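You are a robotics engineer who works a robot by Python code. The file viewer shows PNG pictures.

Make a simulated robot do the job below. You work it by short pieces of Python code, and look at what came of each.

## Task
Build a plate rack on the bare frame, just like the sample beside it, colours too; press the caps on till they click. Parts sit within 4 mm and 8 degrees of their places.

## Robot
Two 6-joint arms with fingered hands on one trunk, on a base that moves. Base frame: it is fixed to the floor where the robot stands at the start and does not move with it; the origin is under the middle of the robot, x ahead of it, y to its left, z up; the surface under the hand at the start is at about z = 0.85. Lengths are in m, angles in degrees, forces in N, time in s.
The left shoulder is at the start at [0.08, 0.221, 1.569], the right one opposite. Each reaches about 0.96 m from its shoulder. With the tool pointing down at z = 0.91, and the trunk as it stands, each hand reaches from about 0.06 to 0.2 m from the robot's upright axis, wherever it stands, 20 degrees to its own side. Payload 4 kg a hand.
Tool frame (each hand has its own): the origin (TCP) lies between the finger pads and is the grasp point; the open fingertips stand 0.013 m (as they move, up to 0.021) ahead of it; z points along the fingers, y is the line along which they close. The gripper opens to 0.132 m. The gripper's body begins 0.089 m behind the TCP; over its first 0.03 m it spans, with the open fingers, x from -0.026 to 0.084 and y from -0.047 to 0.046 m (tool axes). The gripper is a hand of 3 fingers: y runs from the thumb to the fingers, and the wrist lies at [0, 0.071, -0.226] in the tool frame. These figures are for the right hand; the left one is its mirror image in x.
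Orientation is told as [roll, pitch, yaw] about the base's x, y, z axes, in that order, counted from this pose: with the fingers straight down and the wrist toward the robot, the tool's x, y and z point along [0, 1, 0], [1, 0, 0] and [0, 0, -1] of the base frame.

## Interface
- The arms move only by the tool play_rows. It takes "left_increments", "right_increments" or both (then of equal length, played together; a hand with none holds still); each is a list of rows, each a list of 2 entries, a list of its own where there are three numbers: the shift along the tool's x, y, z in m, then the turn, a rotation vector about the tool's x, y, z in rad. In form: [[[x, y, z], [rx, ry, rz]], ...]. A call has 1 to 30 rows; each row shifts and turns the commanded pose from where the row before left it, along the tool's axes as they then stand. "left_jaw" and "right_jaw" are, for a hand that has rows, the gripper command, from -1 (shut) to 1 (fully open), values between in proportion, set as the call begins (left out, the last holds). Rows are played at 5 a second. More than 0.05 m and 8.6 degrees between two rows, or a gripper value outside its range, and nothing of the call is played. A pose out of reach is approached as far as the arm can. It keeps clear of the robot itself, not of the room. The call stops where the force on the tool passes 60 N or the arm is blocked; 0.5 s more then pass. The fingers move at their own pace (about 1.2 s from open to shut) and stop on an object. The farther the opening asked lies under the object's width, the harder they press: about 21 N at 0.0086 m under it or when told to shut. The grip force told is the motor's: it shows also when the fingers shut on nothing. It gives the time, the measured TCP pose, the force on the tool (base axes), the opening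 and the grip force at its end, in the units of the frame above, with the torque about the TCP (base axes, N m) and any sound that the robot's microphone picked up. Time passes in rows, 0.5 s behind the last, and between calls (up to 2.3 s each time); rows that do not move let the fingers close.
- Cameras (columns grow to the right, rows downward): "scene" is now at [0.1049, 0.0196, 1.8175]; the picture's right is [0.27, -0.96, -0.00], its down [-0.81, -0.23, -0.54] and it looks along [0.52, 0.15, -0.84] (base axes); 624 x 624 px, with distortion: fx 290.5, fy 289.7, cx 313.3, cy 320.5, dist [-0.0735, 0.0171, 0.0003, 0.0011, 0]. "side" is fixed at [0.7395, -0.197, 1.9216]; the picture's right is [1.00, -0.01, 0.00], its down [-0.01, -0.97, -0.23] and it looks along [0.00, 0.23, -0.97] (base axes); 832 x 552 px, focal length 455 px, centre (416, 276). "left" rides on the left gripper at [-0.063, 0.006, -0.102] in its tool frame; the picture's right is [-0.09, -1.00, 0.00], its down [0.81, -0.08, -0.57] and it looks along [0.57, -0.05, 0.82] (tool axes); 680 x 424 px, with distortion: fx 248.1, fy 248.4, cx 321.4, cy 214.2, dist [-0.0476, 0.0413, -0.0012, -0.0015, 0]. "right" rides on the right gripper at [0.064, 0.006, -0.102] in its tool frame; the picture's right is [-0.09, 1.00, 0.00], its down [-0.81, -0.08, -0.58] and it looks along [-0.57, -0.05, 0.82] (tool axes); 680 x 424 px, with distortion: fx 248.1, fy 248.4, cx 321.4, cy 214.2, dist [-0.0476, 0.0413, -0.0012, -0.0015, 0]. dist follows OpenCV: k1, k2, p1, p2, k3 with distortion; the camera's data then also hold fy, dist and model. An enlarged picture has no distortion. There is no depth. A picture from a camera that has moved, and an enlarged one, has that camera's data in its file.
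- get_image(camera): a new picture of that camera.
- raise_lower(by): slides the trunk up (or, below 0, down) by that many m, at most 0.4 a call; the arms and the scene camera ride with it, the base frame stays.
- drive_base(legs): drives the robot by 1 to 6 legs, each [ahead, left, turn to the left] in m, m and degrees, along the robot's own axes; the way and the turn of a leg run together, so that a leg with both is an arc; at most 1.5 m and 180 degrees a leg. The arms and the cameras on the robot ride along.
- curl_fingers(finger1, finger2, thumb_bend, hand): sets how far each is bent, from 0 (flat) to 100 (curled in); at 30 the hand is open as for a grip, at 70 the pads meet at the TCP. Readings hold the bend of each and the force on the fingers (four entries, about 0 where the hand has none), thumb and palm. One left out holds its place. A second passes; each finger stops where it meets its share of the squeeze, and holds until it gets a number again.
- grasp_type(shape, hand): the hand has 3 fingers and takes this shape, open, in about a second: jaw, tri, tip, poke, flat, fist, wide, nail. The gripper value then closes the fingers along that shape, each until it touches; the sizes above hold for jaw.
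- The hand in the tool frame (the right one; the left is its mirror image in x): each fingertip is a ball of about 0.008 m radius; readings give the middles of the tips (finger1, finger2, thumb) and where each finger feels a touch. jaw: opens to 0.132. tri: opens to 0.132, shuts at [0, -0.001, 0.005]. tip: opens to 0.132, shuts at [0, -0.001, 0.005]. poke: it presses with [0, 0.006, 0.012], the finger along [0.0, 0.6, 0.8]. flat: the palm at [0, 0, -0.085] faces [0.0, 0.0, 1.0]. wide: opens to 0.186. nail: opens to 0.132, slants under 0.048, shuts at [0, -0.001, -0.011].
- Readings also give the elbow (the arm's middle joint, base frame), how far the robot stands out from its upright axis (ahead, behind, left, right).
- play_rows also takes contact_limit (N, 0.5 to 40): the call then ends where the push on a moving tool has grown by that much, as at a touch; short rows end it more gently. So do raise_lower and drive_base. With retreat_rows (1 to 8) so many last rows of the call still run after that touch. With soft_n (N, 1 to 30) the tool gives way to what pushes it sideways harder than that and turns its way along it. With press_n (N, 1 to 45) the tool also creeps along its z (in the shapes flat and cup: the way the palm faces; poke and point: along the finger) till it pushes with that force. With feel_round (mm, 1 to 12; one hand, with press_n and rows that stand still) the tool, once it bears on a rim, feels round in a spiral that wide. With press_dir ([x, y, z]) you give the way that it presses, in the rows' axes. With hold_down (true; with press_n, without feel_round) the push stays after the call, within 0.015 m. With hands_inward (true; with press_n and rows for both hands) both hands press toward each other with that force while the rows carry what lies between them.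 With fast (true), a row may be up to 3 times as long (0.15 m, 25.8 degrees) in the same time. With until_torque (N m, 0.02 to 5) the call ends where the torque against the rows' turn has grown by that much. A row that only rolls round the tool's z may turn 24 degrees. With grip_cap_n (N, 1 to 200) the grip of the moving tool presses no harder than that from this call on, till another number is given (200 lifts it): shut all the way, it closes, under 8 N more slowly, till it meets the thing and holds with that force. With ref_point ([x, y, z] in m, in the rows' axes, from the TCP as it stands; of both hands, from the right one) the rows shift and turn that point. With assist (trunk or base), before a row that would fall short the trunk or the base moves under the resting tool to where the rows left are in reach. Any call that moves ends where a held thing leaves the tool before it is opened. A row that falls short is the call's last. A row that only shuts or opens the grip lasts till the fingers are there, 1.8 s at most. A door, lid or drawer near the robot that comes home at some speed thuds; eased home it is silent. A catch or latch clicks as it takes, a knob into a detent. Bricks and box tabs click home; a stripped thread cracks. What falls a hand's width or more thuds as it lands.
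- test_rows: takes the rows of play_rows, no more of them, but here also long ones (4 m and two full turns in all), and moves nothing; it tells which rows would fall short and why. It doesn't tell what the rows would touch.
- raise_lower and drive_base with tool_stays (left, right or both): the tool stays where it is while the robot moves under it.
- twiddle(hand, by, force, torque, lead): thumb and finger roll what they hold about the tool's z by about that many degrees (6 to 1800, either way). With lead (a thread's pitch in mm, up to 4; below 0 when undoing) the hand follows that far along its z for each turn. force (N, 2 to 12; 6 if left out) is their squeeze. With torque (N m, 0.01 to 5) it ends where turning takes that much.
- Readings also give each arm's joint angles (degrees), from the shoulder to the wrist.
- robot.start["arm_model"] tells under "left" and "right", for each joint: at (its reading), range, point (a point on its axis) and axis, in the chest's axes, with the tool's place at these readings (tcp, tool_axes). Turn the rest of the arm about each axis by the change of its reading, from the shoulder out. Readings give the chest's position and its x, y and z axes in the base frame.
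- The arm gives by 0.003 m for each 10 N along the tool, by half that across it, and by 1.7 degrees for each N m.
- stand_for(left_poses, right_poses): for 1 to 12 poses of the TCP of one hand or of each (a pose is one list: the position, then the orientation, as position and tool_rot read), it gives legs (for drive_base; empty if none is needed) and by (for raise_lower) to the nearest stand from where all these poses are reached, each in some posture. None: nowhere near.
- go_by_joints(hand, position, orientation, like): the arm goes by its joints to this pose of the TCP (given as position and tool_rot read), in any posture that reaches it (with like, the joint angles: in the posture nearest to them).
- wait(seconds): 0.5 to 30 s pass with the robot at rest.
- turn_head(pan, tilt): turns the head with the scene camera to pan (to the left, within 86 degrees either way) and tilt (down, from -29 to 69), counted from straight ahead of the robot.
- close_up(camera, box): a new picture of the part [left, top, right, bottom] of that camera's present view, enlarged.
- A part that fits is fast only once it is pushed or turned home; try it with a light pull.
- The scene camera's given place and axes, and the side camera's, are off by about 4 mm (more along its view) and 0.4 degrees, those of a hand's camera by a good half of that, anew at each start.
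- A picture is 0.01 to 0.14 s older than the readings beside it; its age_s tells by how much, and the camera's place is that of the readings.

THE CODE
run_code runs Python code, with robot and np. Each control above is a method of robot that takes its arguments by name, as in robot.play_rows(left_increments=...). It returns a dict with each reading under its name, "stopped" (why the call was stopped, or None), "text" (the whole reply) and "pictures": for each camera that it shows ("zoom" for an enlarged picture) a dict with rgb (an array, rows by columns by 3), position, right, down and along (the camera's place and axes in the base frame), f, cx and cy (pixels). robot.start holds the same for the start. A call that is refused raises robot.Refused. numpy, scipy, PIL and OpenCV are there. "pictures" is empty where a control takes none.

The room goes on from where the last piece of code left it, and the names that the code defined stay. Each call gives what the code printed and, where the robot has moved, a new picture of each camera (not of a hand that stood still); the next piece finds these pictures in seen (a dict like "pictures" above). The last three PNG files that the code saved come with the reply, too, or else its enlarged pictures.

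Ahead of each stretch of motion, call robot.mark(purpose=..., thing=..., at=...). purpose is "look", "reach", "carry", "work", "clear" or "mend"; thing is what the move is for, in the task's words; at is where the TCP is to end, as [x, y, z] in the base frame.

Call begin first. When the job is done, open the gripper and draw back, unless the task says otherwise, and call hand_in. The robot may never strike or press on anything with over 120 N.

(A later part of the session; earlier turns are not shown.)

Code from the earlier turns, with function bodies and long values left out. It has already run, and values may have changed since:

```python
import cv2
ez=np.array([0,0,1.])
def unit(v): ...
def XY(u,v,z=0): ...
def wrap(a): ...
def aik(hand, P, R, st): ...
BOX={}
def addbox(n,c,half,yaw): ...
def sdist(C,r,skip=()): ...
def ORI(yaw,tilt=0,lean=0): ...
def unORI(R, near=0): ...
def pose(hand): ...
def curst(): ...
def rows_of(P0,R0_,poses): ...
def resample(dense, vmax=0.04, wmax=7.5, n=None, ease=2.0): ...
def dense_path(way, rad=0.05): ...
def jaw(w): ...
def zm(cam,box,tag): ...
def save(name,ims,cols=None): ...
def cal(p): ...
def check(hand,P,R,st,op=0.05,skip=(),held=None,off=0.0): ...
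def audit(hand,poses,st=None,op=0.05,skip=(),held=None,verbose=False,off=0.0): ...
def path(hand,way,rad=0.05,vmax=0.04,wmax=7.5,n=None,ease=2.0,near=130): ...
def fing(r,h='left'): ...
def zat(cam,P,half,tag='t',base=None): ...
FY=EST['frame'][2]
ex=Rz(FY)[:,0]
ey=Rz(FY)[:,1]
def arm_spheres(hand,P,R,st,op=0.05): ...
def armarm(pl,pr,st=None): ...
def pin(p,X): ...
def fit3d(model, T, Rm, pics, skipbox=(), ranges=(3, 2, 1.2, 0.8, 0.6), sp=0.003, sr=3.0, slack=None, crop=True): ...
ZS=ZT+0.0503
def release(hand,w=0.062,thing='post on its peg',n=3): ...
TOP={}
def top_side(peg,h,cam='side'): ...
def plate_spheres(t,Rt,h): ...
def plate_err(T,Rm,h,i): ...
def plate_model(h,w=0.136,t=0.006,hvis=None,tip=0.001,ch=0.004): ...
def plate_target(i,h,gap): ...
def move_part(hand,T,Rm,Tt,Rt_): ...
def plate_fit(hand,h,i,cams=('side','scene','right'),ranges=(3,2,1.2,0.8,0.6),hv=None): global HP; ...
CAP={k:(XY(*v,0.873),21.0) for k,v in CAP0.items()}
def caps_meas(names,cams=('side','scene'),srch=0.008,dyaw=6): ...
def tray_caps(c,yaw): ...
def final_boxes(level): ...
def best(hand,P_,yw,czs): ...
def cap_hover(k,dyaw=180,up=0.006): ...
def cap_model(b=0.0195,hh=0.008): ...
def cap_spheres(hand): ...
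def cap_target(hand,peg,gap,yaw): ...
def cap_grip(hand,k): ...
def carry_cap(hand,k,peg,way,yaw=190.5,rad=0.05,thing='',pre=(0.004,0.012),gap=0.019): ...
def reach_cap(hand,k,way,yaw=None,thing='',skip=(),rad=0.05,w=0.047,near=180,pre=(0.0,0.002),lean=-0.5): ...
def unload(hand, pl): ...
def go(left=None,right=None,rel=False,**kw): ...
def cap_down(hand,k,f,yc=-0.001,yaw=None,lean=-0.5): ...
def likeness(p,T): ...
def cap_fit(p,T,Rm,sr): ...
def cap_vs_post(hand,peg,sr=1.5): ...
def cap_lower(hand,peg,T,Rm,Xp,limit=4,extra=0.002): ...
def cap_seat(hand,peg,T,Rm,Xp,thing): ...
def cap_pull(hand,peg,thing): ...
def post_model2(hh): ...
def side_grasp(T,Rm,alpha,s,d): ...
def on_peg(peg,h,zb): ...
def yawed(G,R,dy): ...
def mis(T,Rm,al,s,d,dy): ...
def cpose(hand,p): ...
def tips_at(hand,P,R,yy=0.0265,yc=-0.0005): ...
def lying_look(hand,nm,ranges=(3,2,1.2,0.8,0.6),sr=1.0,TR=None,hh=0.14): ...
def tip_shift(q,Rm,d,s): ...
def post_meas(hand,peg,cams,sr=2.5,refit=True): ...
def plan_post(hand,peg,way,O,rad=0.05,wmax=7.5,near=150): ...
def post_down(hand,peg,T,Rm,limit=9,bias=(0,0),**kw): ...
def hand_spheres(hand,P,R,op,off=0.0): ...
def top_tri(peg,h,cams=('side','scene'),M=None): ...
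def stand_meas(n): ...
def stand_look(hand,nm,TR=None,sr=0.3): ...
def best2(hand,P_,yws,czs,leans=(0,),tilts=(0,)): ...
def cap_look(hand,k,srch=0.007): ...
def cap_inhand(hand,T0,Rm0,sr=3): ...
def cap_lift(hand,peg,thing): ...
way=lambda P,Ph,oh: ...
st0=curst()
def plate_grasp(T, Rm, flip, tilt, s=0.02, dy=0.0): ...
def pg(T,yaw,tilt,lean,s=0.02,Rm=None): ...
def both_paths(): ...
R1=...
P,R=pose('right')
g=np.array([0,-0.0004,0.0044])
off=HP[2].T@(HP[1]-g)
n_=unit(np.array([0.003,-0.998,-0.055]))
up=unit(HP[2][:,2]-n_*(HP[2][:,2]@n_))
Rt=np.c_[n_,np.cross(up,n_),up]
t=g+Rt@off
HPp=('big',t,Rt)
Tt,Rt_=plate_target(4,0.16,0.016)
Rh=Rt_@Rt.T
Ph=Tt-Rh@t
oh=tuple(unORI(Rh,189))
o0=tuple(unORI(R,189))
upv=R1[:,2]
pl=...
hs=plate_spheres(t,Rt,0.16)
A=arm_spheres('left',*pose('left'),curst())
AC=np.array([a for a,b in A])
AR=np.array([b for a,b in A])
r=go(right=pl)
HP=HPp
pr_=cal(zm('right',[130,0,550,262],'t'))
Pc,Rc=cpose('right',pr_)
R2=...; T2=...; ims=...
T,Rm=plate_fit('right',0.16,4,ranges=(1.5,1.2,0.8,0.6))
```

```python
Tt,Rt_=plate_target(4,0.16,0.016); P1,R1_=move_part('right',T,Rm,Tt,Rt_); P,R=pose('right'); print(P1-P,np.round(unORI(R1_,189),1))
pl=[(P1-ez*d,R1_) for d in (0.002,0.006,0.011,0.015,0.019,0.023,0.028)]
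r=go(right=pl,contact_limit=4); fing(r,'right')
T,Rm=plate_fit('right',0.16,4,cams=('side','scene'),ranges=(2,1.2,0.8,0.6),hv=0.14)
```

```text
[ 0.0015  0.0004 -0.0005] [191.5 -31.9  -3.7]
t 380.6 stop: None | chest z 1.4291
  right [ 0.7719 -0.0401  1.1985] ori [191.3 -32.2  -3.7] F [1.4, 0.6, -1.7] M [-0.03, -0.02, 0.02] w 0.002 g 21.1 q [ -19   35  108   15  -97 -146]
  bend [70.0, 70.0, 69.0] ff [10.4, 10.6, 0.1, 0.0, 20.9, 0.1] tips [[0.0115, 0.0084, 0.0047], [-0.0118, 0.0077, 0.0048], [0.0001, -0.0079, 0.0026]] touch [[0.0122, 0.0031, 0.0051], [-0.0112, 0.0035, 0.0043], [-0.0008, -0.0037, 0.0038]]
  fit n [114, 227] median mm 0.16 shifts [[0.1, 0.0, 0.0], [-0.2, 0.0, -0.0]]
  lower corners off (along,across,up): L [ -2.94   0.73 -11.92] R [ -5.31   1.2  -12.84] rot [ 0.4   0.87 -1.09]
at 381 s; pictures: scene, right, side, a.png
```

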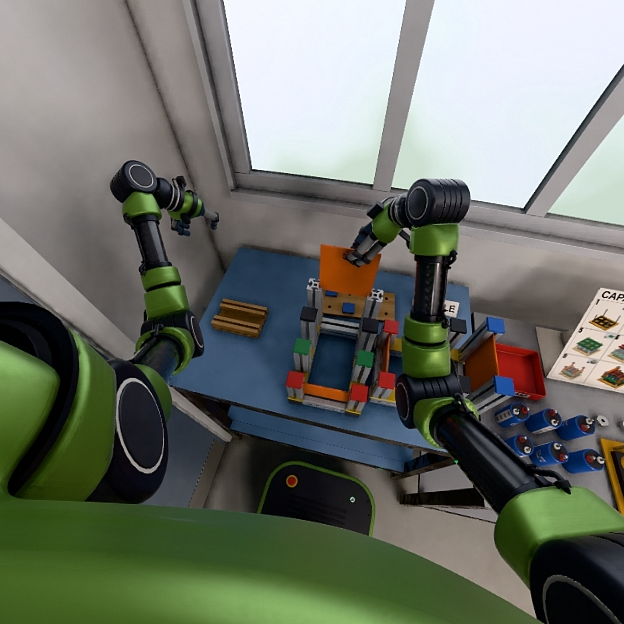

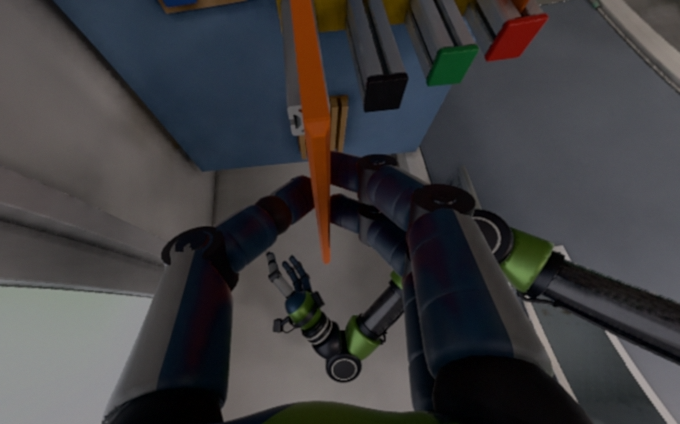

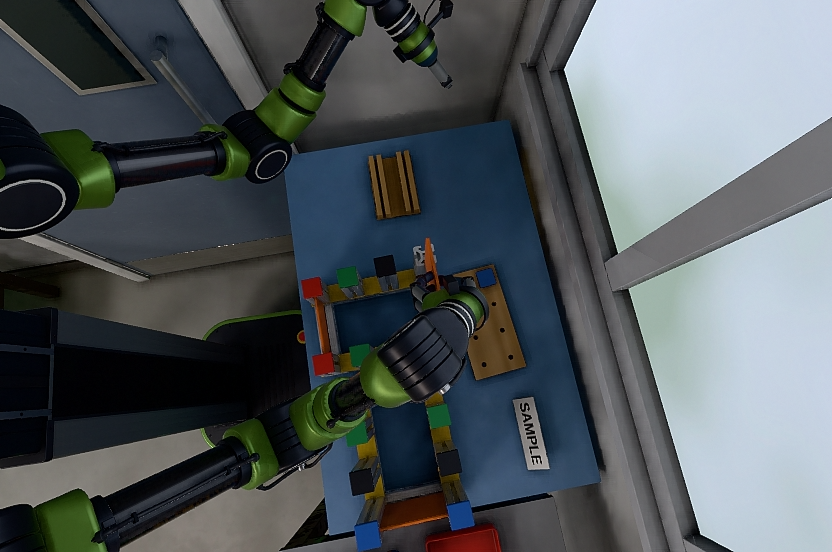

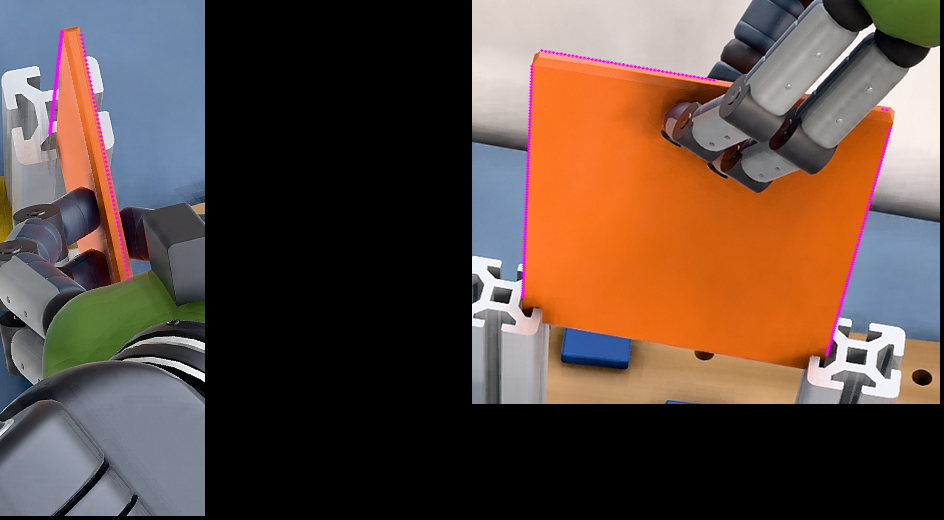

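```python
Tt,Rt_=plate_target(4,0.16,-0.012)
pics=[cal(zat(c,Tt-ez*0.088,0.1)) for c in ('side','scene')]+[cal(zm('right',[130,0,550,262],'t'))]
T,Rm,ims=fit3d(plate_model(0.16,hvis=0.135),Tt,Rt_,pics[:2],('big',),sr=0.3,sp=0.003,ranges=(1.5,1.2,0.8,0.6),slack=[0.0002,0.0004]); save('a.png',ims); plate_err(T,Rm,0.16,4); print('top off',np.round([(T-Tt)@ex,(T-Tt)@ey,(T-Tt)[2]],4))
print(pose('right')[0],cpose('right',pics[2])[0])
save('b.png',[zat('side',TOP['L4'][0],0.035)['rgb'],zat('scene',TOP['R4'][0],0.035)['rgb']])
```

```text
fit n [145, 219] median mm 0.12 shifts [[0.0, 0.0, 0.0], [-0.2, -0.0, -0.0]]
  lower corners off (along,across,up): L [ -0.18   0.22 -12.65] R [ -0.02   0.67 -12.78] rot [ 0.05 -0.17 -0.03]
top off [-0.0006  0.0003 -0.0007]
[ 0.7719 -0.0401  1.1985] [ 0.772  -0.0406  1.1974]
at 381 s; pictures: a.png, b.png
```

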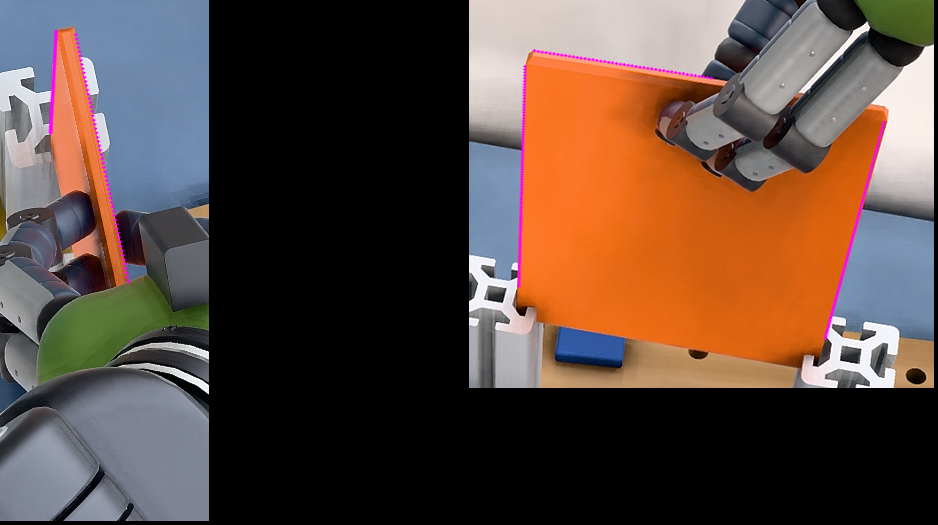

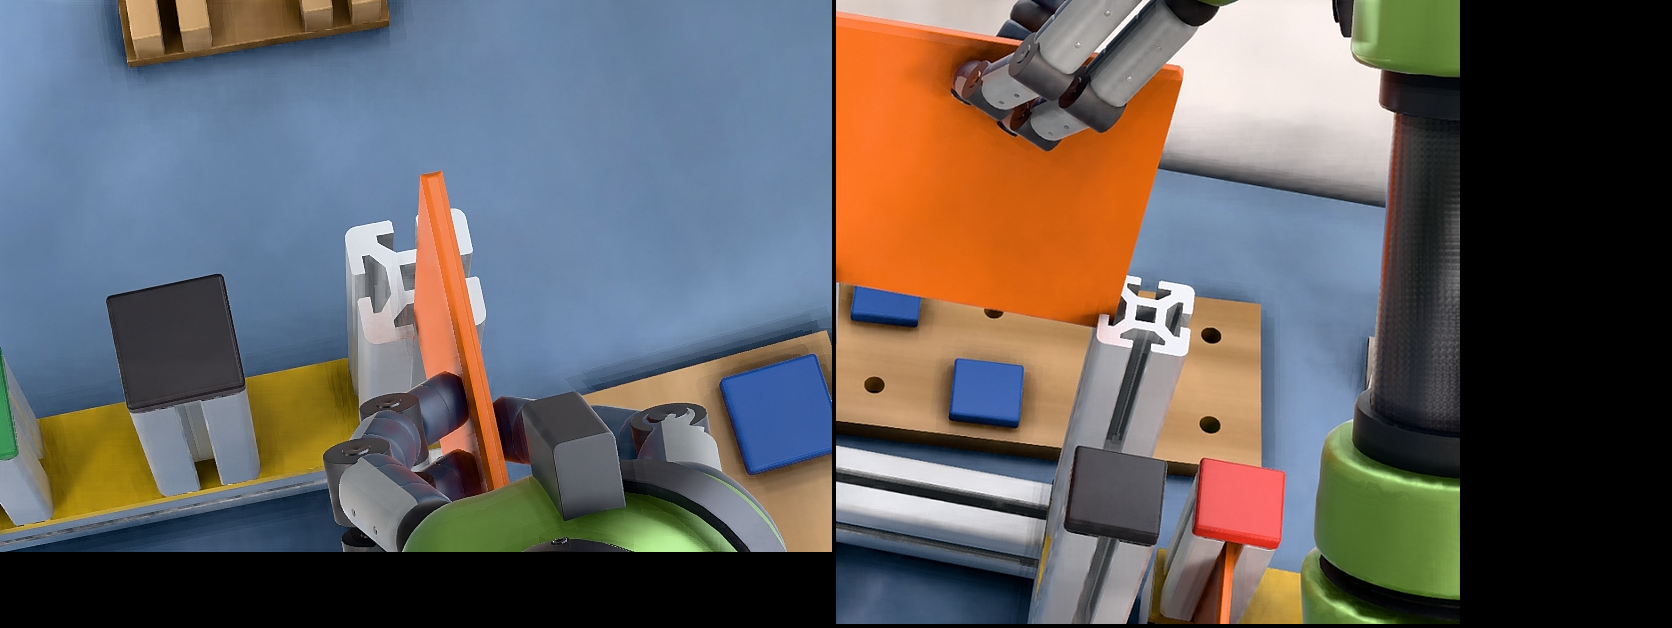

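```python
P,R=pose('right'); HP=('big',R.T@(T-P),R.T@Rm)
tot=T[2]-(ZS+0.16); print(tot)
sh=ex*0.0004-ey*0.0003
o=audit('right',[(P+sh-ez*d,R) for d in (tot-0.02,tot-0.01,tot)],op=0.003,verbose=True)
print([(np.round(R.T@(a-P),3).tolist(),b) for a,b in hand_spheres('right',P,R,0.003) if sdist((a-ez*tot)[None],np.array([b]))[0]<0.025])
ds=list(np.linspace(0,tot-0.015,13)[1:])
r=go(right=[(P+sh-ez*d,R) for d in ds],contact_limit=5); fing(r,'right'); print('down',P[2]-pose('right')[0][2],'of',tot)
save('b.png',[zat('scene',TOP['R4'][0],0.07)['rgb'],zat('left',TOP['R4'][0],0.07)['rgb']])
```

```text
0.15770703760152927
right {'n': 3, 'bad': [], 'spare': 0.193, 'm': (20, 2, [-19, 22, 98, 16, -76, -152]), 'arm': (0.083, 's1', 0), 'hand': (0.013, 'PR4', 2)}
[ 0.7723 -0.0403  1.0608] [191. -32.  -4.] {'ok': True, 'spare': 0.2, 'm': 21, 'q': [-19, 23, 100, 15, -78, -151], 'arm': (0.083, 's1'), 'hand': (0.021, 'PR4')}
[ 0.7723 -0.0403  1.0508] [191. -32.  -4.] {'ok': True, 'spare': 0.196, 'm': 21, 'q': [-19, 23, 99, 16, -77, -151], 'arm': (0.085, 's1'), 'hand': (0.017, 'PR4')}
[ 0.7723 -0.0403  1.0408] [191. -32.  -4.] {'ok': True, 'spare': 0.193, 'm': 20, 'q': [-19, 22, 98, 16, -76, -152], 'arm': (0.085, 's1'), 'hand': (0.013, 'PR4')}
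[([0.066, 0.006, -0.112], 0.022), ([0.012, 0.024, -0.023], 0.0105), ([0.012, 0.029, -0.032], 0.0105), ([0.012, 0.034, -0.041], 0.0105), ([0.012, 0.039, -0.05], 0.0105), ([0.012, 0.039, -0.05], 0.011), ([0.012, 0.036, -0.063], 0.011), ([0.012, 0.033, -0.077], 0.011)]
t 386.8 stop: None | chest z 1.4291
  right [ 0.7711 -0.0405  1.0558] ori [191.2 -32.2  -3.8] F [0.3, 1.0, -0.7] M [-0.01, -0.02, 0.0] w 0.0021 g 21.5 q [ -19   22  101   15  -78 -151]
  bend [70.0, 70.0, 69.0] ff [10.0, 9.8, 0.1, 0.0, 20.4, 0.0] tips [[0.0115, 0.0084, 0.0047], [-0.0118, 0.0077, 0.0048], [-0.0002, -0.0087, 0.003]] touch [[0.0124, 0.0027, 0.0042], [-0.0114, 0.0035, 0.004], [0.0, -0.0032, 0.0042]]
down 0.14269999999999983 of 0.15770703760152927
at 387 s; pictures: scene, right, side, b.png
```

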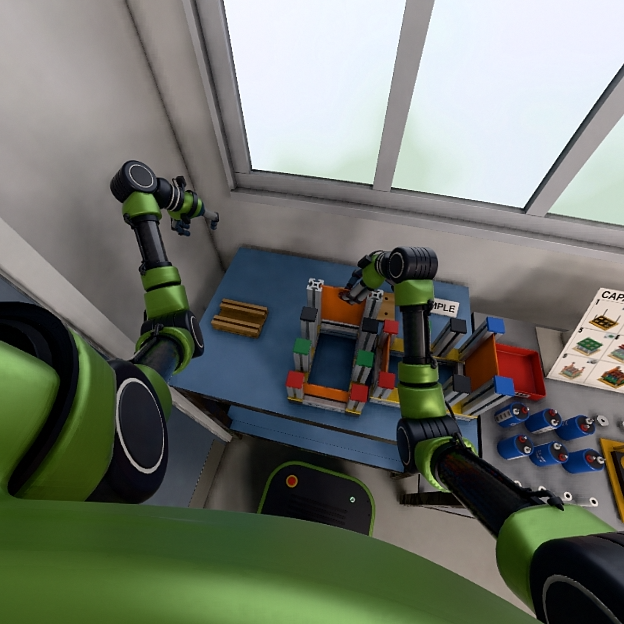

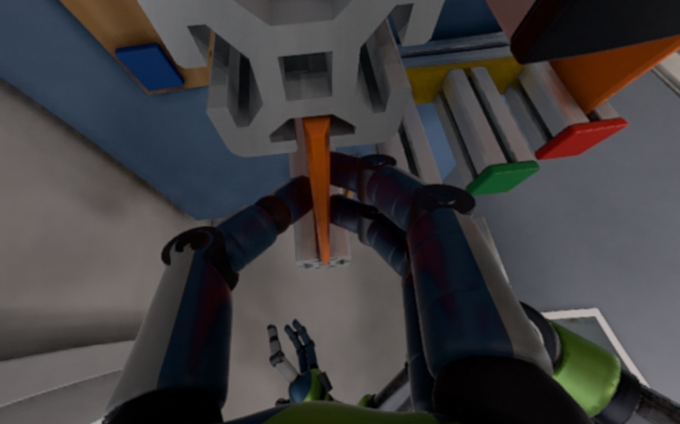

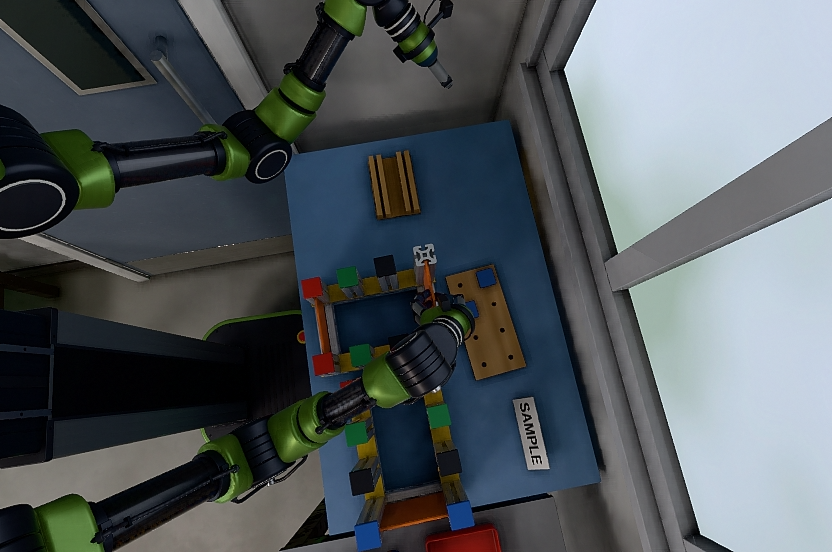

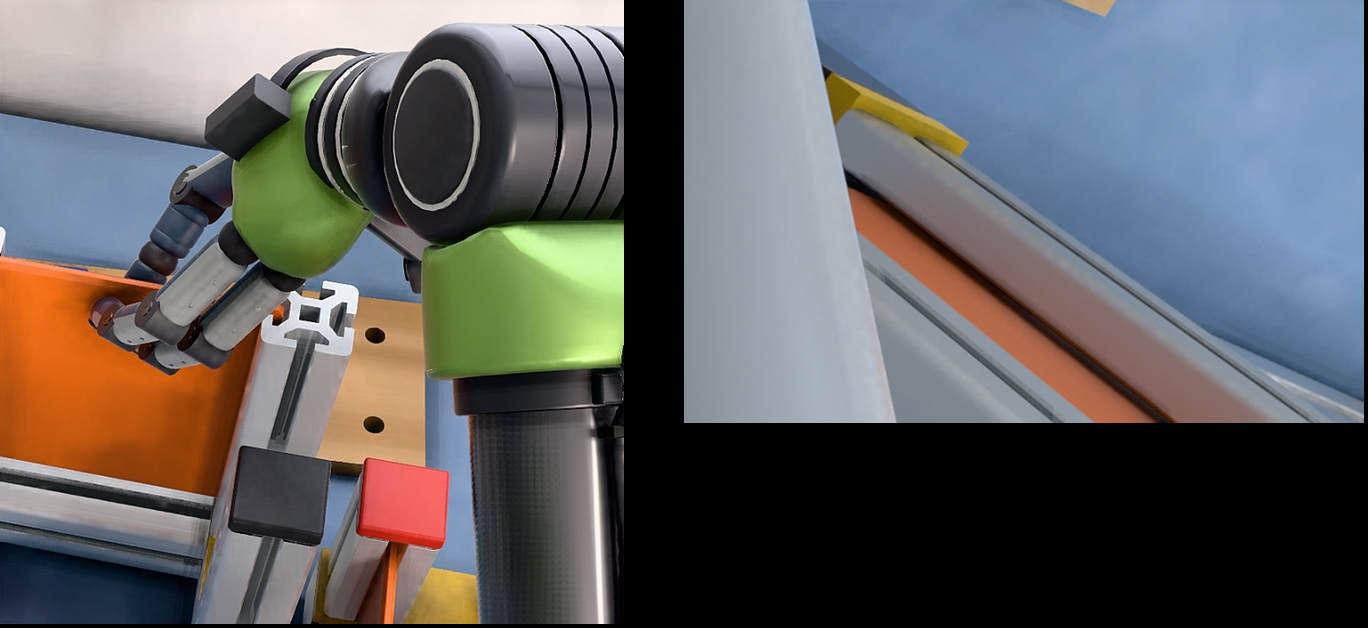

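```python
P2,R=pose('right'); rem=tot-(P[2]-P2[2])
r=go(right=[(P2-ez*d,R) for d in (0.004,0.008,0.011,rem-0.0015,rem,rem+0.0015,rem+0.003)],contact_limit=5); fing(r,'right'); print('down',P2[2]-pose('right')[0][2],'of',rem)
save('b.png',[zat('scene',(TOP['R4'][0]+TOP['L4'][0])/2-ez*0.07,0.12)['rgb'],zat('left',TOP['R4'][0]-ez*0.16,0.05)['rgb']])
```

```text
t 388.7 stop: stopped in row 7 (right hand): the force on the tool changed by as much as  | chest z 1.429
  right [ 0.7737 -0.0404  1.0433] ori [191.2 -32.2  -3.8] F [-0.2, 1.3, 0.6] M [-0.03, 0.01, 0.0] w 0.002 g 21.0 q [ -19   22  100   15  -76 -151]
  bend [70.0, 70.0, 69.0] ff [10.9, 10.2, 0.1, 0.1, 20.7, 0.1] tips [[0.0115, 0.0084, 0.0047], [-0.0123, 0.0084, 0.0042], [-0.0002, -0.0087, 0.003]] touch [[0.0126, 0.0028, 0.0044], [-0.0107, 0.0032, 0.0039], [0.0001, -0.0033, 0.0036]]
down 0.012500000000000178 of 0.015007037601529438
at 389 s; pictures: scene, right, side, b.png
```

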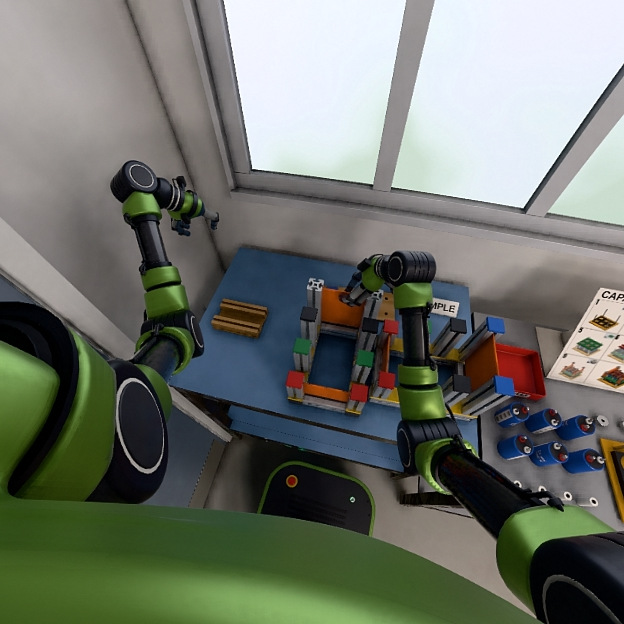

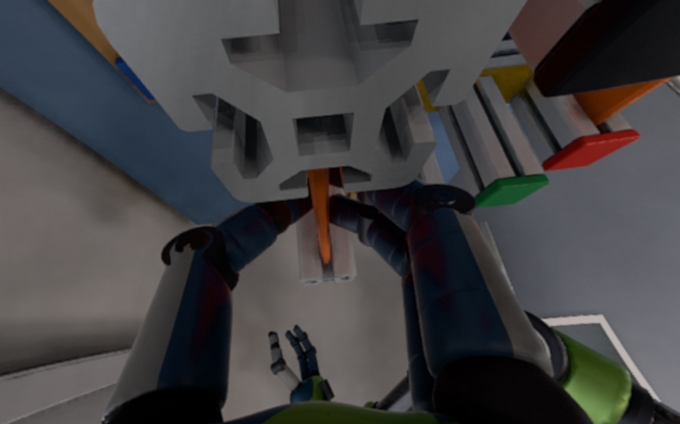

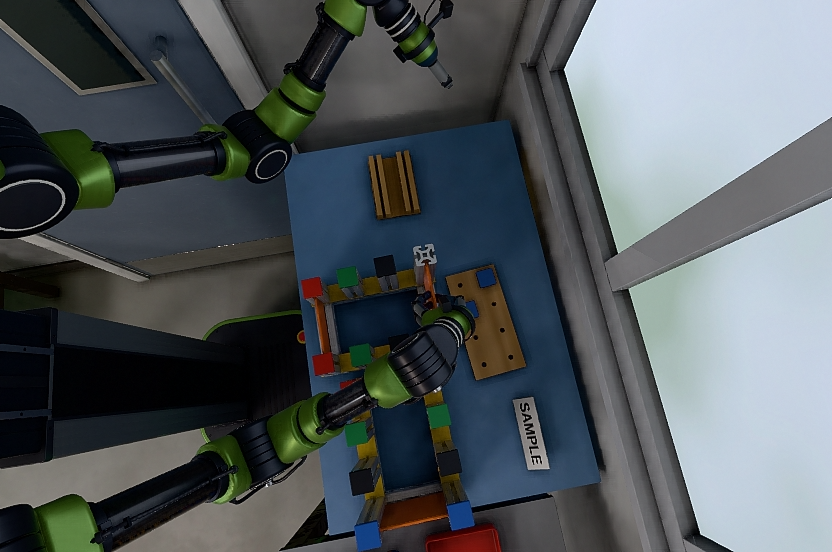

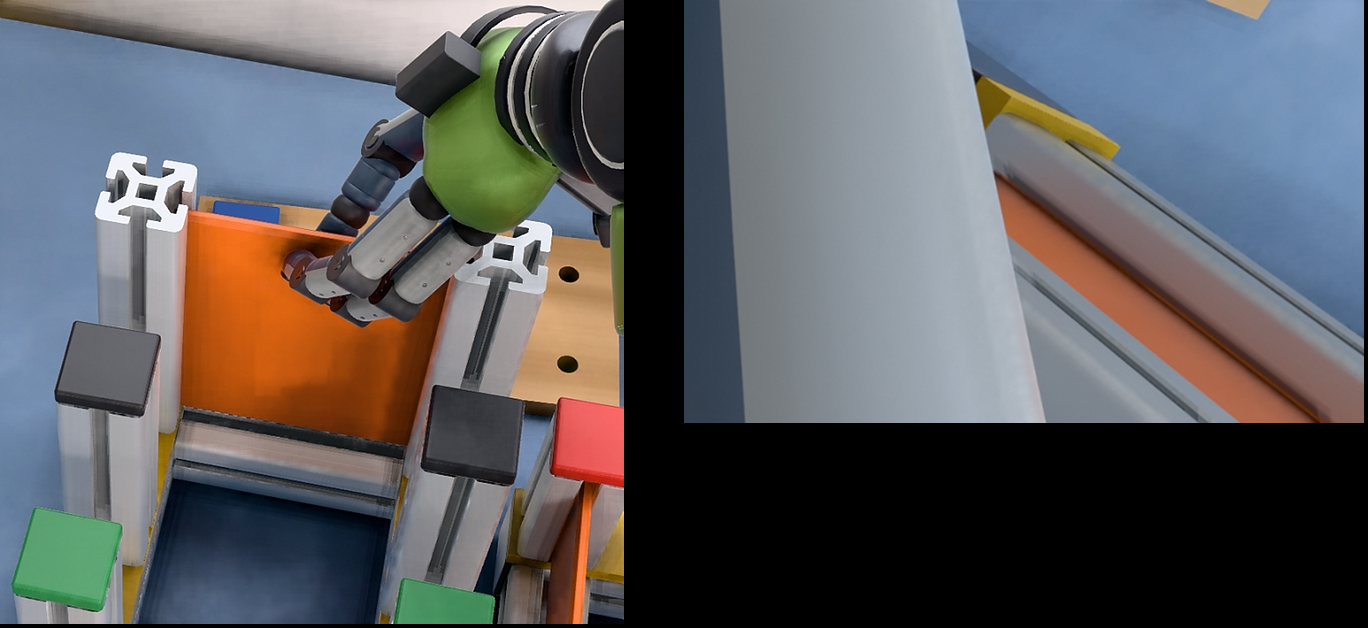

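```python
addbox('PPbig',(TOP['L4'][0]+TOP['R4'][0])/2-ez*0.09,[0.003,0.068,0.08],FY)
def draw_arm(cam,hand,half=0.16,shift=0.06):
    sol,_=aik(hand,*pose(hand),curst()); q,m,S,E,W=sol[0]; dv=unit(E-W)
    p=cal(zat(cam,W+dv*shift,half)); im=p['rgb'].copy()
    for c_,r_ in [(W,0.052)]+[(W+dv*s,0.045) for s in (0.05,0.1,0.15)]:
        uv,z=pin(p,c_[None]); rr=p['f']*r_/z[0]; cv2.circle(im,tuple(np.round(uv[0]).astype(int).tolist()),int(rr),(255,0,255),1,cv2.LINE_AA); cv2.circle(im,tuple(np.round(uv[0]).astype(int).tolist()),2,(255,0,255),-1)
    return im
save('a.png',[draw_arm('right','left',0.2),draw_arm('side','right',0.13)])
save('b.png',[draw_arm('scene','right',0.13),draw_arm('scene','left',0.13)])
```

```text
at 389 s; pictures: a.png, b.png
```

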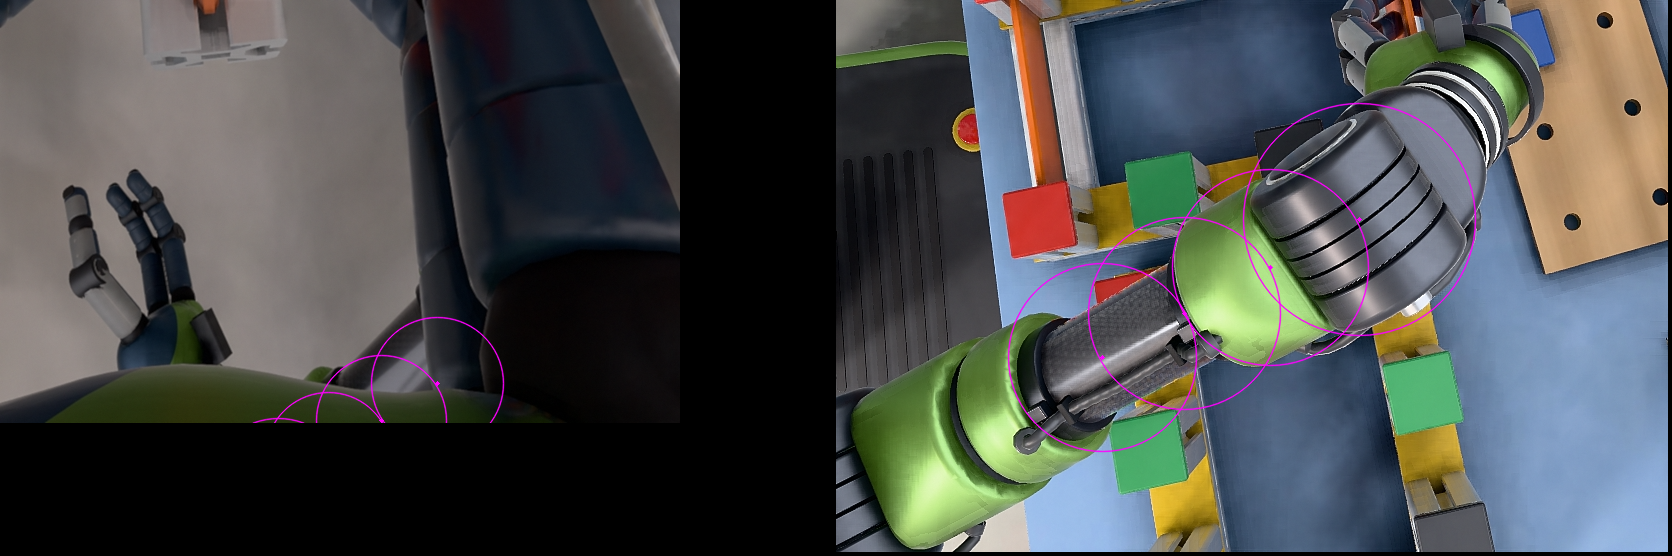

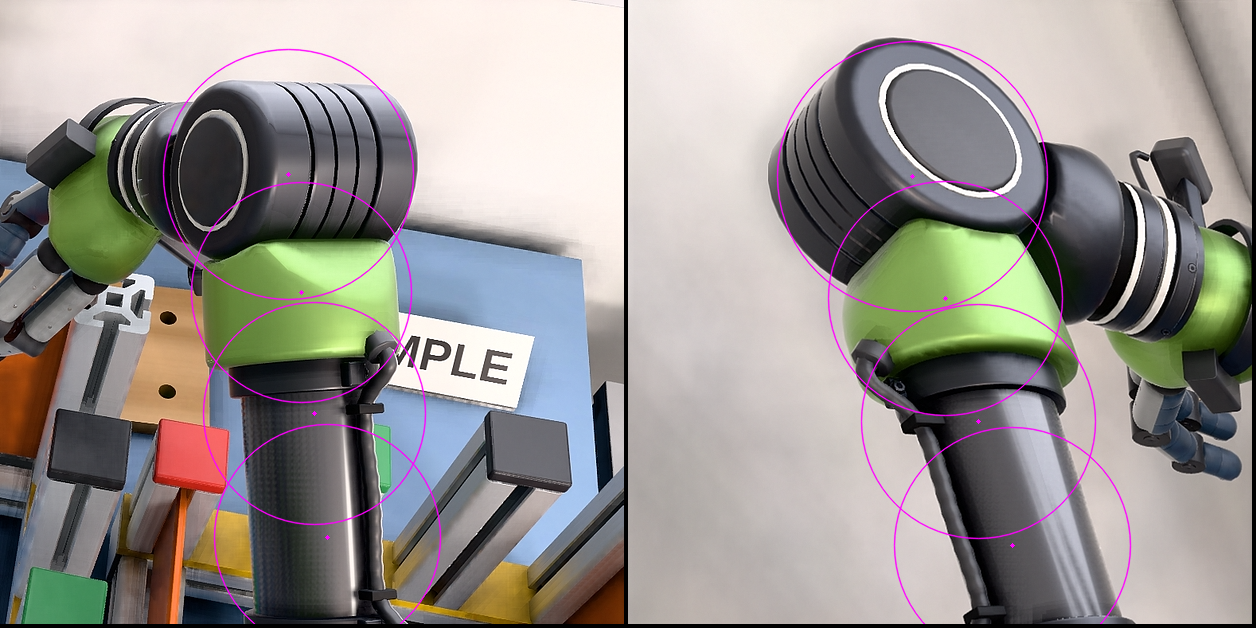

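```python
def fine_arm(hand,P,R,st):
    sol,spare=aik(hand,P,R,st)
    if not sol: return None
    q,m,S,E,W=sol[0]; d=unit(E-W); ax=unit(np.cross(d,R[:,2])); n2=np.cross(d,ax); an=np.radians(np.arange(0,360,15)); pts=[]
    for s,r_ in [(0.035,0.042),(0.05,0.045),(0.065,0.046),(0.082,0.046),(0.09,0.033),(0.11,0.03),(0.13,0.03),(0.15,0.03),(0.17,0.033),(0.185,0.042),(0.21,0.045),(0.25,0.048)]:
        pts+=[W+d*s+r_*(np.cos(a)*ax+np.sin(a)*n2) for a in an]
    for s in (-0.046,-0.02,0,0.02,0.046): pts+=[W+ax*s+0.041*(np.cos(a)*d+np.sin(a)*n2) for a in an]
    pts=np.array(pts); return sdist(pts,np.zeros(len(pts))),round(m),round(spare,3),np.round(q).astype(int).tolist()
caps_meas(['bF'],cams=('side',)); print(CAP['bN'],CAP['bF'])
for k,hand,dy in (('bN','right',270),('bN','left',90),('bF','left',90),('bF','left',180)):
  X,yw=CAP[k]
  for cz in (1.40,1.429,1.48):
    st=st0[:3]+(cz,); print(k,hand,dy,cz)
    for tl in (-2.5,0,2.5):
      row=[]
      for lean in (-3,-0.5,2.5):
        f=fine_arm(hand,X+ez*0.004,ORI(yw+dy,tl,lean),st); row.append(None if f is None else (f[0][0],f[1],f[2]))
      print('    tilt',tl,[None if x_ is None else tuple(float(v) for v in x_) for x_ in row])
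```

```text
bF [ 0.9014 -0.0995  0.873 ] [15.4]
(array([ 0.8609, -0.038 ,  0.873 ]), np.float64(15.510178795438767)) (array([0.906 , 0.0412, 0.873 ]), np.float64(15.382075744318664))
bN right 270 1.4
    tilt -2.5 [(0.016, 18.0, 0.002), (0.013, 20.0, 0.002), (0.011, 20.0, 0.003)]
    tilt 0 [(0.006, 30.0, 0.011), (0.004, 30.0, 0.011), (0.003, 31.0, 0.012)]
    tilt 2.5 [(0.001, 37.0, 0.02), (-0.0, 37.0, 0.02), (0.002, 37.0, 0.02)]
bN right 270 1.429
    tilt -2.5 [None, None, None]
    tilt 0 [None, None, None]
    tilt 2.5 [(0.009, 26.0, 0.007), (0.006, 26.0, 0.007), (0.004, 26.0, 0.007)]
bN right 270 1.48
    tilt -2.5 [None, None, None]
    tilt 0 [None, None, None]
    tilt 2.5 [None, None, None]
bN left 90 1.4
    tilt -2.5 [(-0.007, 34.0, 0.061), (-0.01, 34.0, 0.062), (-0.014, 35.0, 0.063)]
    tilt 0 [(-0.005, 33.0, 0.052), (-0.01, 33.0, 0.054), (-0.013, 34.0, 0.055)]
    tilt 2.5 [(-0.003, 33.0, 0.044), (-0.008, 33.0, 0.045), (-0.011, 33.0, 0.047)]
bN left 90 1.429
    tilt -2.5 [(-0.002, 38.0, 0.047), (-0.006, 38.0, 0.048), (-0.01, 38.0, 0.049)]
    tilt 0 [(-0.0, 38.0, 0.039), (-0.004, 38.0, 0.04), (-0.008, 38.0, 0.041)]
    tilt 2.5 [(0.002, 37.0, 0.03), (0.001, 37.0, 0.032), (-0.003, 37.0, 0.033)]
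bN left 90 1.48
    tilt -2.5 [(0.007, 38.0, 0.021), (0.004, 39.0, 0.022), (0.0, 39.0, 0.023)]
    tilt 0 [(0.01, 32.0, 0.013), (0.007, 33.0, 0.014), (0.003, 34.0, 0.015)]
    tilt 2.5 [(0.017, 24.0, 0.005), (0.014, 25.0, 0.006), (0.01, 26.0, 0.007)]
bF left 90 1.4
    tilt -2.5 [(0.023, 37.0, 0.019), (0.023, 37.0, 0.02), (0.025, 37.0, 0.02)]
    tilt 0 [(0.033, 30.0, 0.01), (0.033, 30.0, 0.011), (0.034, 30.0, 0.011)]
    tilt 2.5 [(0.045, 17.0, 0.001), (0.044, 18.0, 0.002), (0.045, 19.0, 0.002)]
bF left 90 1.429
    tilt -2.5 [(0.028, 26.0, 0.007), (0.028, 26.0, 0.007), (0.029, 26.0, 0.007)]
    tilt 0 [None, None, None]
    tilt 2.5 [None, None, None]
bF left 90 1.48
    tilt -2.5 [None, None, None]
    tilt 0 [None, None, None]
    tilt 2.5 [None, None, None]
bF left 180 1.4
    tilt -2.5 [(-0.004, 14.0, 0.046), (-0.008, 14.0, 0.053), (-0.009, 15.0, 0.061)]
    tilt 0 [(-0.005, 13.0, 0.049), (-0.009, 14.0, 0.056), (-0.013, 14.0, 0.064)]
    tilt 2.5 [(-0.007, 12.0, 0.051), (-0.011, 13.0, 0.059), (-0.016, 14.0, 0.067)]
bF left 180 1.429
    tilt -2.5 [(0.003, 16.0, 0.033), (-0.002, 16.0, 0.04), (-0.007, 17.0, 0.048)]
    tilt 0 [(-0.001, 14.0, 0.036), (-0.003, 15.0, 0.043), (-0.008, 16.0, 0.051)]
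    tilt 2.5 [(-0.001, 13.0, 0.038), (-0.006, 14.0, 0.045), (-0.01, 15.0, 0.053)]
bF left 180 1.48
    tilt -2.5 [(0.016, 21.0, 0.007), (0.009, 22.0, 0.014), (0.003, 23.0, 0.021)]
    tilt 0 [(0.013, 19.0, 0.01), (0.006, 20.0, 0.017), (0.0, 21.0, 0.024)]
    tilt 2.5 [(0.011, 16.0, 0.013), (0.005, 17.0, 0.019), (-0.001, 19.0, 0.026)]
at 389 s; pictures: a.png
```

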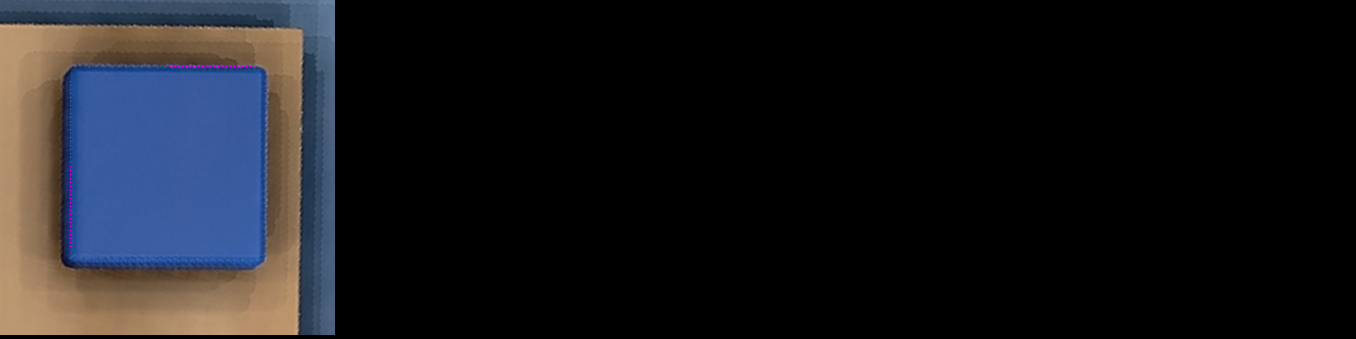

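```python
def cap_pose(k,up,tl,ln): X,yw=CAP[k]; return X+ez*(0.0045+up),(yw+90,tl,ln)
def fine_path(hand,pl,st=None):
    st=st or curst(); fs=[fine_arm(hand,p_,r_,st) for p_,r_ in pl]
    if any(f is None for f in fs): print('  out of reach',[i for i,f in enumerate(fs) if f is None]); return -1
    b_=min((f[0],i) for i,f in enumerate(fs)); print('  fine arm',b_); return b_[0][0]
Pc_,oc=cap_pose('bF',0.014,-3,-1.1)
def both_paths():
    P,R=pose('right'); o0=tuple(unORI(R,189))
    Rr=path('right',[(P+ez*0.075,o0),(np.array([0.77,-0.2,1.17]),(185,-25,0)),(np.array([0.72,-0.42,1.2]),(165,-10,5))],rad=0.04,vmax=0.042,ease=3,near=189)
    L=path('left',[(XY(0.865,0.12,1.06),(114,-18,0)),(XY(0.885,-0.05,0.975),(107,-7,-1)),(Pc_+ez*0.03,oc),(Pc_,oc)],rad=0.05,vmax=0.04,ease=3,near=120)
    L=[pose('left')]*1+L; n=max(len(L),len(Rr)); return L+[L[-1]]*(n-len(L)),Rr+[Rr[-1]]*(n-len(Rr))
L,Rr=both_paths(); print(len(L))
audit('left',L,op=0.06,skip=('capbF',)); fine_path('left',L+[(Pc_-ez*0.0145,ORI(*oc))]); audit('right',Rr,op=0.024,skip=('PPbig',)); print([armarm([a],[b]) for a,b in zip(L,Rr)])
print([check('left',p_,r_,curst(),0.06)['hand'] for p_,r_ in L]); print([check('right',p_,r_,curst(),0.024)['hand'] for p_,r_ in Rr[:6]])
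print(robot.test_rows(left_increments=rows_of(*pose('left'),L+[(Pc_-ez*0.016,ORI(*oc))]),right_increments=rows_of(*pose('right'),Rr+[Rr[-1]]))['text'])
```

```text
16
left {'n': 16, 'bad': [], 'spare': 0.015, 'm': (12, 0, [35, 40, 85, 45, -103, 91]), 'arm': (0.031, 'PL4', 15), 'hand': (0.012, 'tray', 15)}
  fine arm ((0.026, 'PL4'), 16)
right {'n': 16, 'bad': [11, 12, 13, 14, 15], 'spare': 0.195, 'm': (-2, 13, [15, 24, 139, 2, -117, -167]), 'arm': (0.059, 's2', 6), 'hand': (0.018, 'PR4', 0)}
[0.321, 0.318, 0.308, 0.314, 0.323, 0.325, 0.326, 0.326, 0.326, 0.326, 0.326, 0.326, 0.326, 0.326, 0.326, 0.326]
[(0.086, 'lwall'), (0.092, 'lwall'), (0.108, 'lwall'), (0.126, 'sill'), (0.122, 'sill'), (0.108, 'sill'), (0.095, 'sill'), (0.081, 'sill'), (0.07, 'sill'), (0.06, 'sill'), (0.051, 'sill'), (0.043, 'sill'), (0.047, 'sill'), (0.032, 'capbF'), (0.017, 'capbF'), (0.012, 'tray')]
[(0.007, 'PPbig'), (0.007, 'PPbig'), (0.029, 'PPbig'), (0.043, 'PR4'), (0.056, 'PR4'), (0.073, 'PR4')]
right hand would fall short: row 12, 14 (row 12: joint 5 at its end (1 is at the shoulder); short by 0.012 m and 1.0 degrees; the last pose is in reach with the trunk moved by 0.05 m; with assist the robot looks for a place from which the rows are in reach)
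left fingertips at the last pose, as now bent (base frame): [[0.907, 0.081, 0.871], [0.884, 0.074, 0.87], [0.916, 0.004, 0.87]]
right fingertips at the last pose, as now bent (base frame): [[0.709, -0.428, 1.193], [0.715, -0.406, 1.198], [0.728, -0.422, 1.198]]
at 389 s; pictures: scene, side
```

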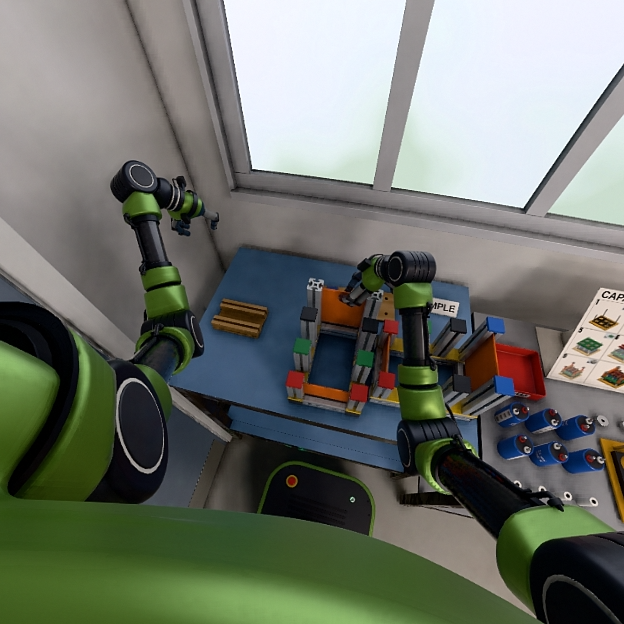

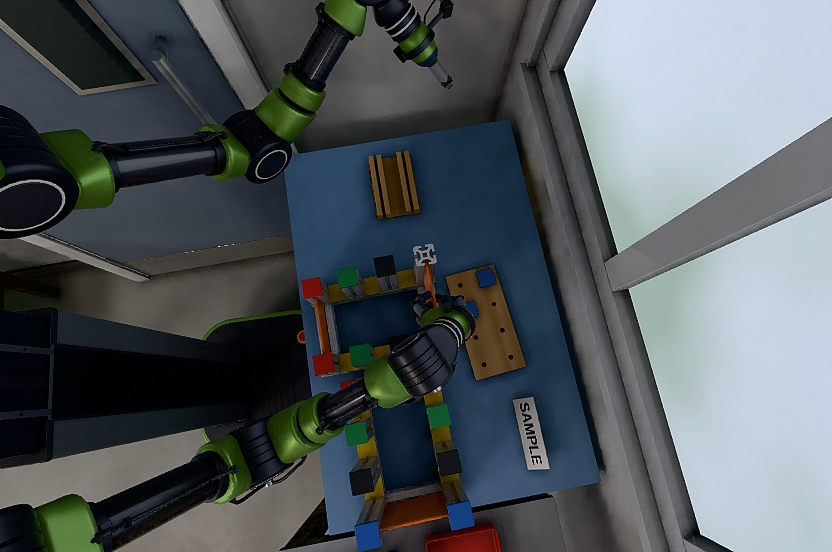

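```python
def both_paths():
    P,R=pose('right'); o0=tuple(unORI(R,189))
    Rr=path('right',[(P+ez*0.075,o0),(np.array([0.785,-0.18,1.14]),(185,-27,0)),(np.array([0.805,-0.35,1.15]),(174,-18,5))],rad=0.04,vmax=0.036,ease=3,near=189)
    L=path('left',[(XY(0.865,0.12,1.06),(114,-18,0)),(XY(0.885,-0.05,0.975),(107,-7,-1)),(Pc_+ez*0.03,oc),(Pc_,oc)],rad=0.05,vmax=0.04,ease=3,near=120)
    L=[pose('left')]*1+L; n=max(len(L),len(Rr)); return L+[L[-1]]*(n-len(L)),Rr+[Rr[-1]]*(n-len(Rr))
L,Rr=both_paths(); o=audit('right',Rr,op=0.024,skip=('PPbig',))
print('left at R4 vs park',armarm([(TOP['R4'][0]+ez*0.03,ORI(100.5,-3,0))],[Rr[-1]]))
tx=robot.test_rows(left_increments=rows_of(*pose('left'),L+[(Pc_-ez*0.016,ORI(*oc))]),right_increments=rows_of(*pose('right'),Rr+[Rr[-1]]))['text']; print(tx[:200])
if 'every row' in tx and not o['bad'] and o['hand'][0]>0.012 and release('right',0.024,thing='big plate in its slots',n=2):
    L,Rr=both_paths()
    robot.mark(purpose='reach',thing='blue cap (right hand draws back from the plate)',at=(Pc_-ez*0.014).tolist())
    r=go(left=L,right=Rr,lj=jaw(0.047)); fing(r,'left')
    f=cap_look('left','bF')
    save('b.png',[top_side('R4',0.17)])
```

```text
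right {'n': 16, 'bad': [], 'spare': 0.195, 'm': (9, 12, [9, 23, 122, 10, -98, -163]), 'arm': (0.065, 's2', 7), 'hand': (0.018, 'PR4', 0)}
left at R4 vs park 0.146
every row is in reach
left fingertips at the last pose, as now bent (base frame): [[0.907, 0.081, 0.871], [0.884, 0.074, 0.87], [0.916, 0.004, 0.87]]
right fingertips at the last pose, as now bent (ba
t 390.1 stop: None | chest z 1.4291
  right [ 0.7726 -0.0409  1.041 ] ori [191.4 -32.3  -3.5] F [0.5, 0.5, -0.7] M [0.03, 0.02, -0.02] w 0.0245 g 0.0 q [ -19   22  100   15  -76 -152]
  bend [63.0, 63.0, 62.0] ff [0.1, 0.0, 0.0, 0.0, 0.0, 0.1] tips [[0.0127, 0.0206, 0.0052], [-0.0121, 0.0192, 0.0049], [0.0001, -0.0214, 0.0037]] touch None
  free
t 394.5 stop: None | chest z 1.4291
  left [0.9054 0.0409 0.8884] ori [105.3  -3.1  -1.1] F [-0.4, 0.4, -0.5] M [-0.01, 0.01, -0.02] w 0.0472 g 0.0 q [ -2  45  39  39 -77  92]
  right [ 0.8079 -0.3494  1.1524] ori [173.9 -18.    4.6] F [-0.8, -0.5, 0.1] M [0.0, 0.0, -0.01] w 0.0249 g 0.1 q [  10   23  123   10  -99 -163]
  bend [56.0, 56.0, 55.0] ff [0.1, 0.1, 0.0, 0.0, 0.0, 0.0] tips [[-0.0119, 0.0317, 0.0052], [0.0117, 0.0312, 0.0049], [-0.0007, -0.0331, 0.004]] touch None
  cap seen [-0.  -1.3  0. ] s 1.027 yaw 14.9 in tool [ 0.0018 -0.0008  0.0185]
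R4 side off along/across [-0.01  0.58] yaw 0.06 score 6.18
at 395 s; pictures: scene, right, left, side, a.png, b.png
```

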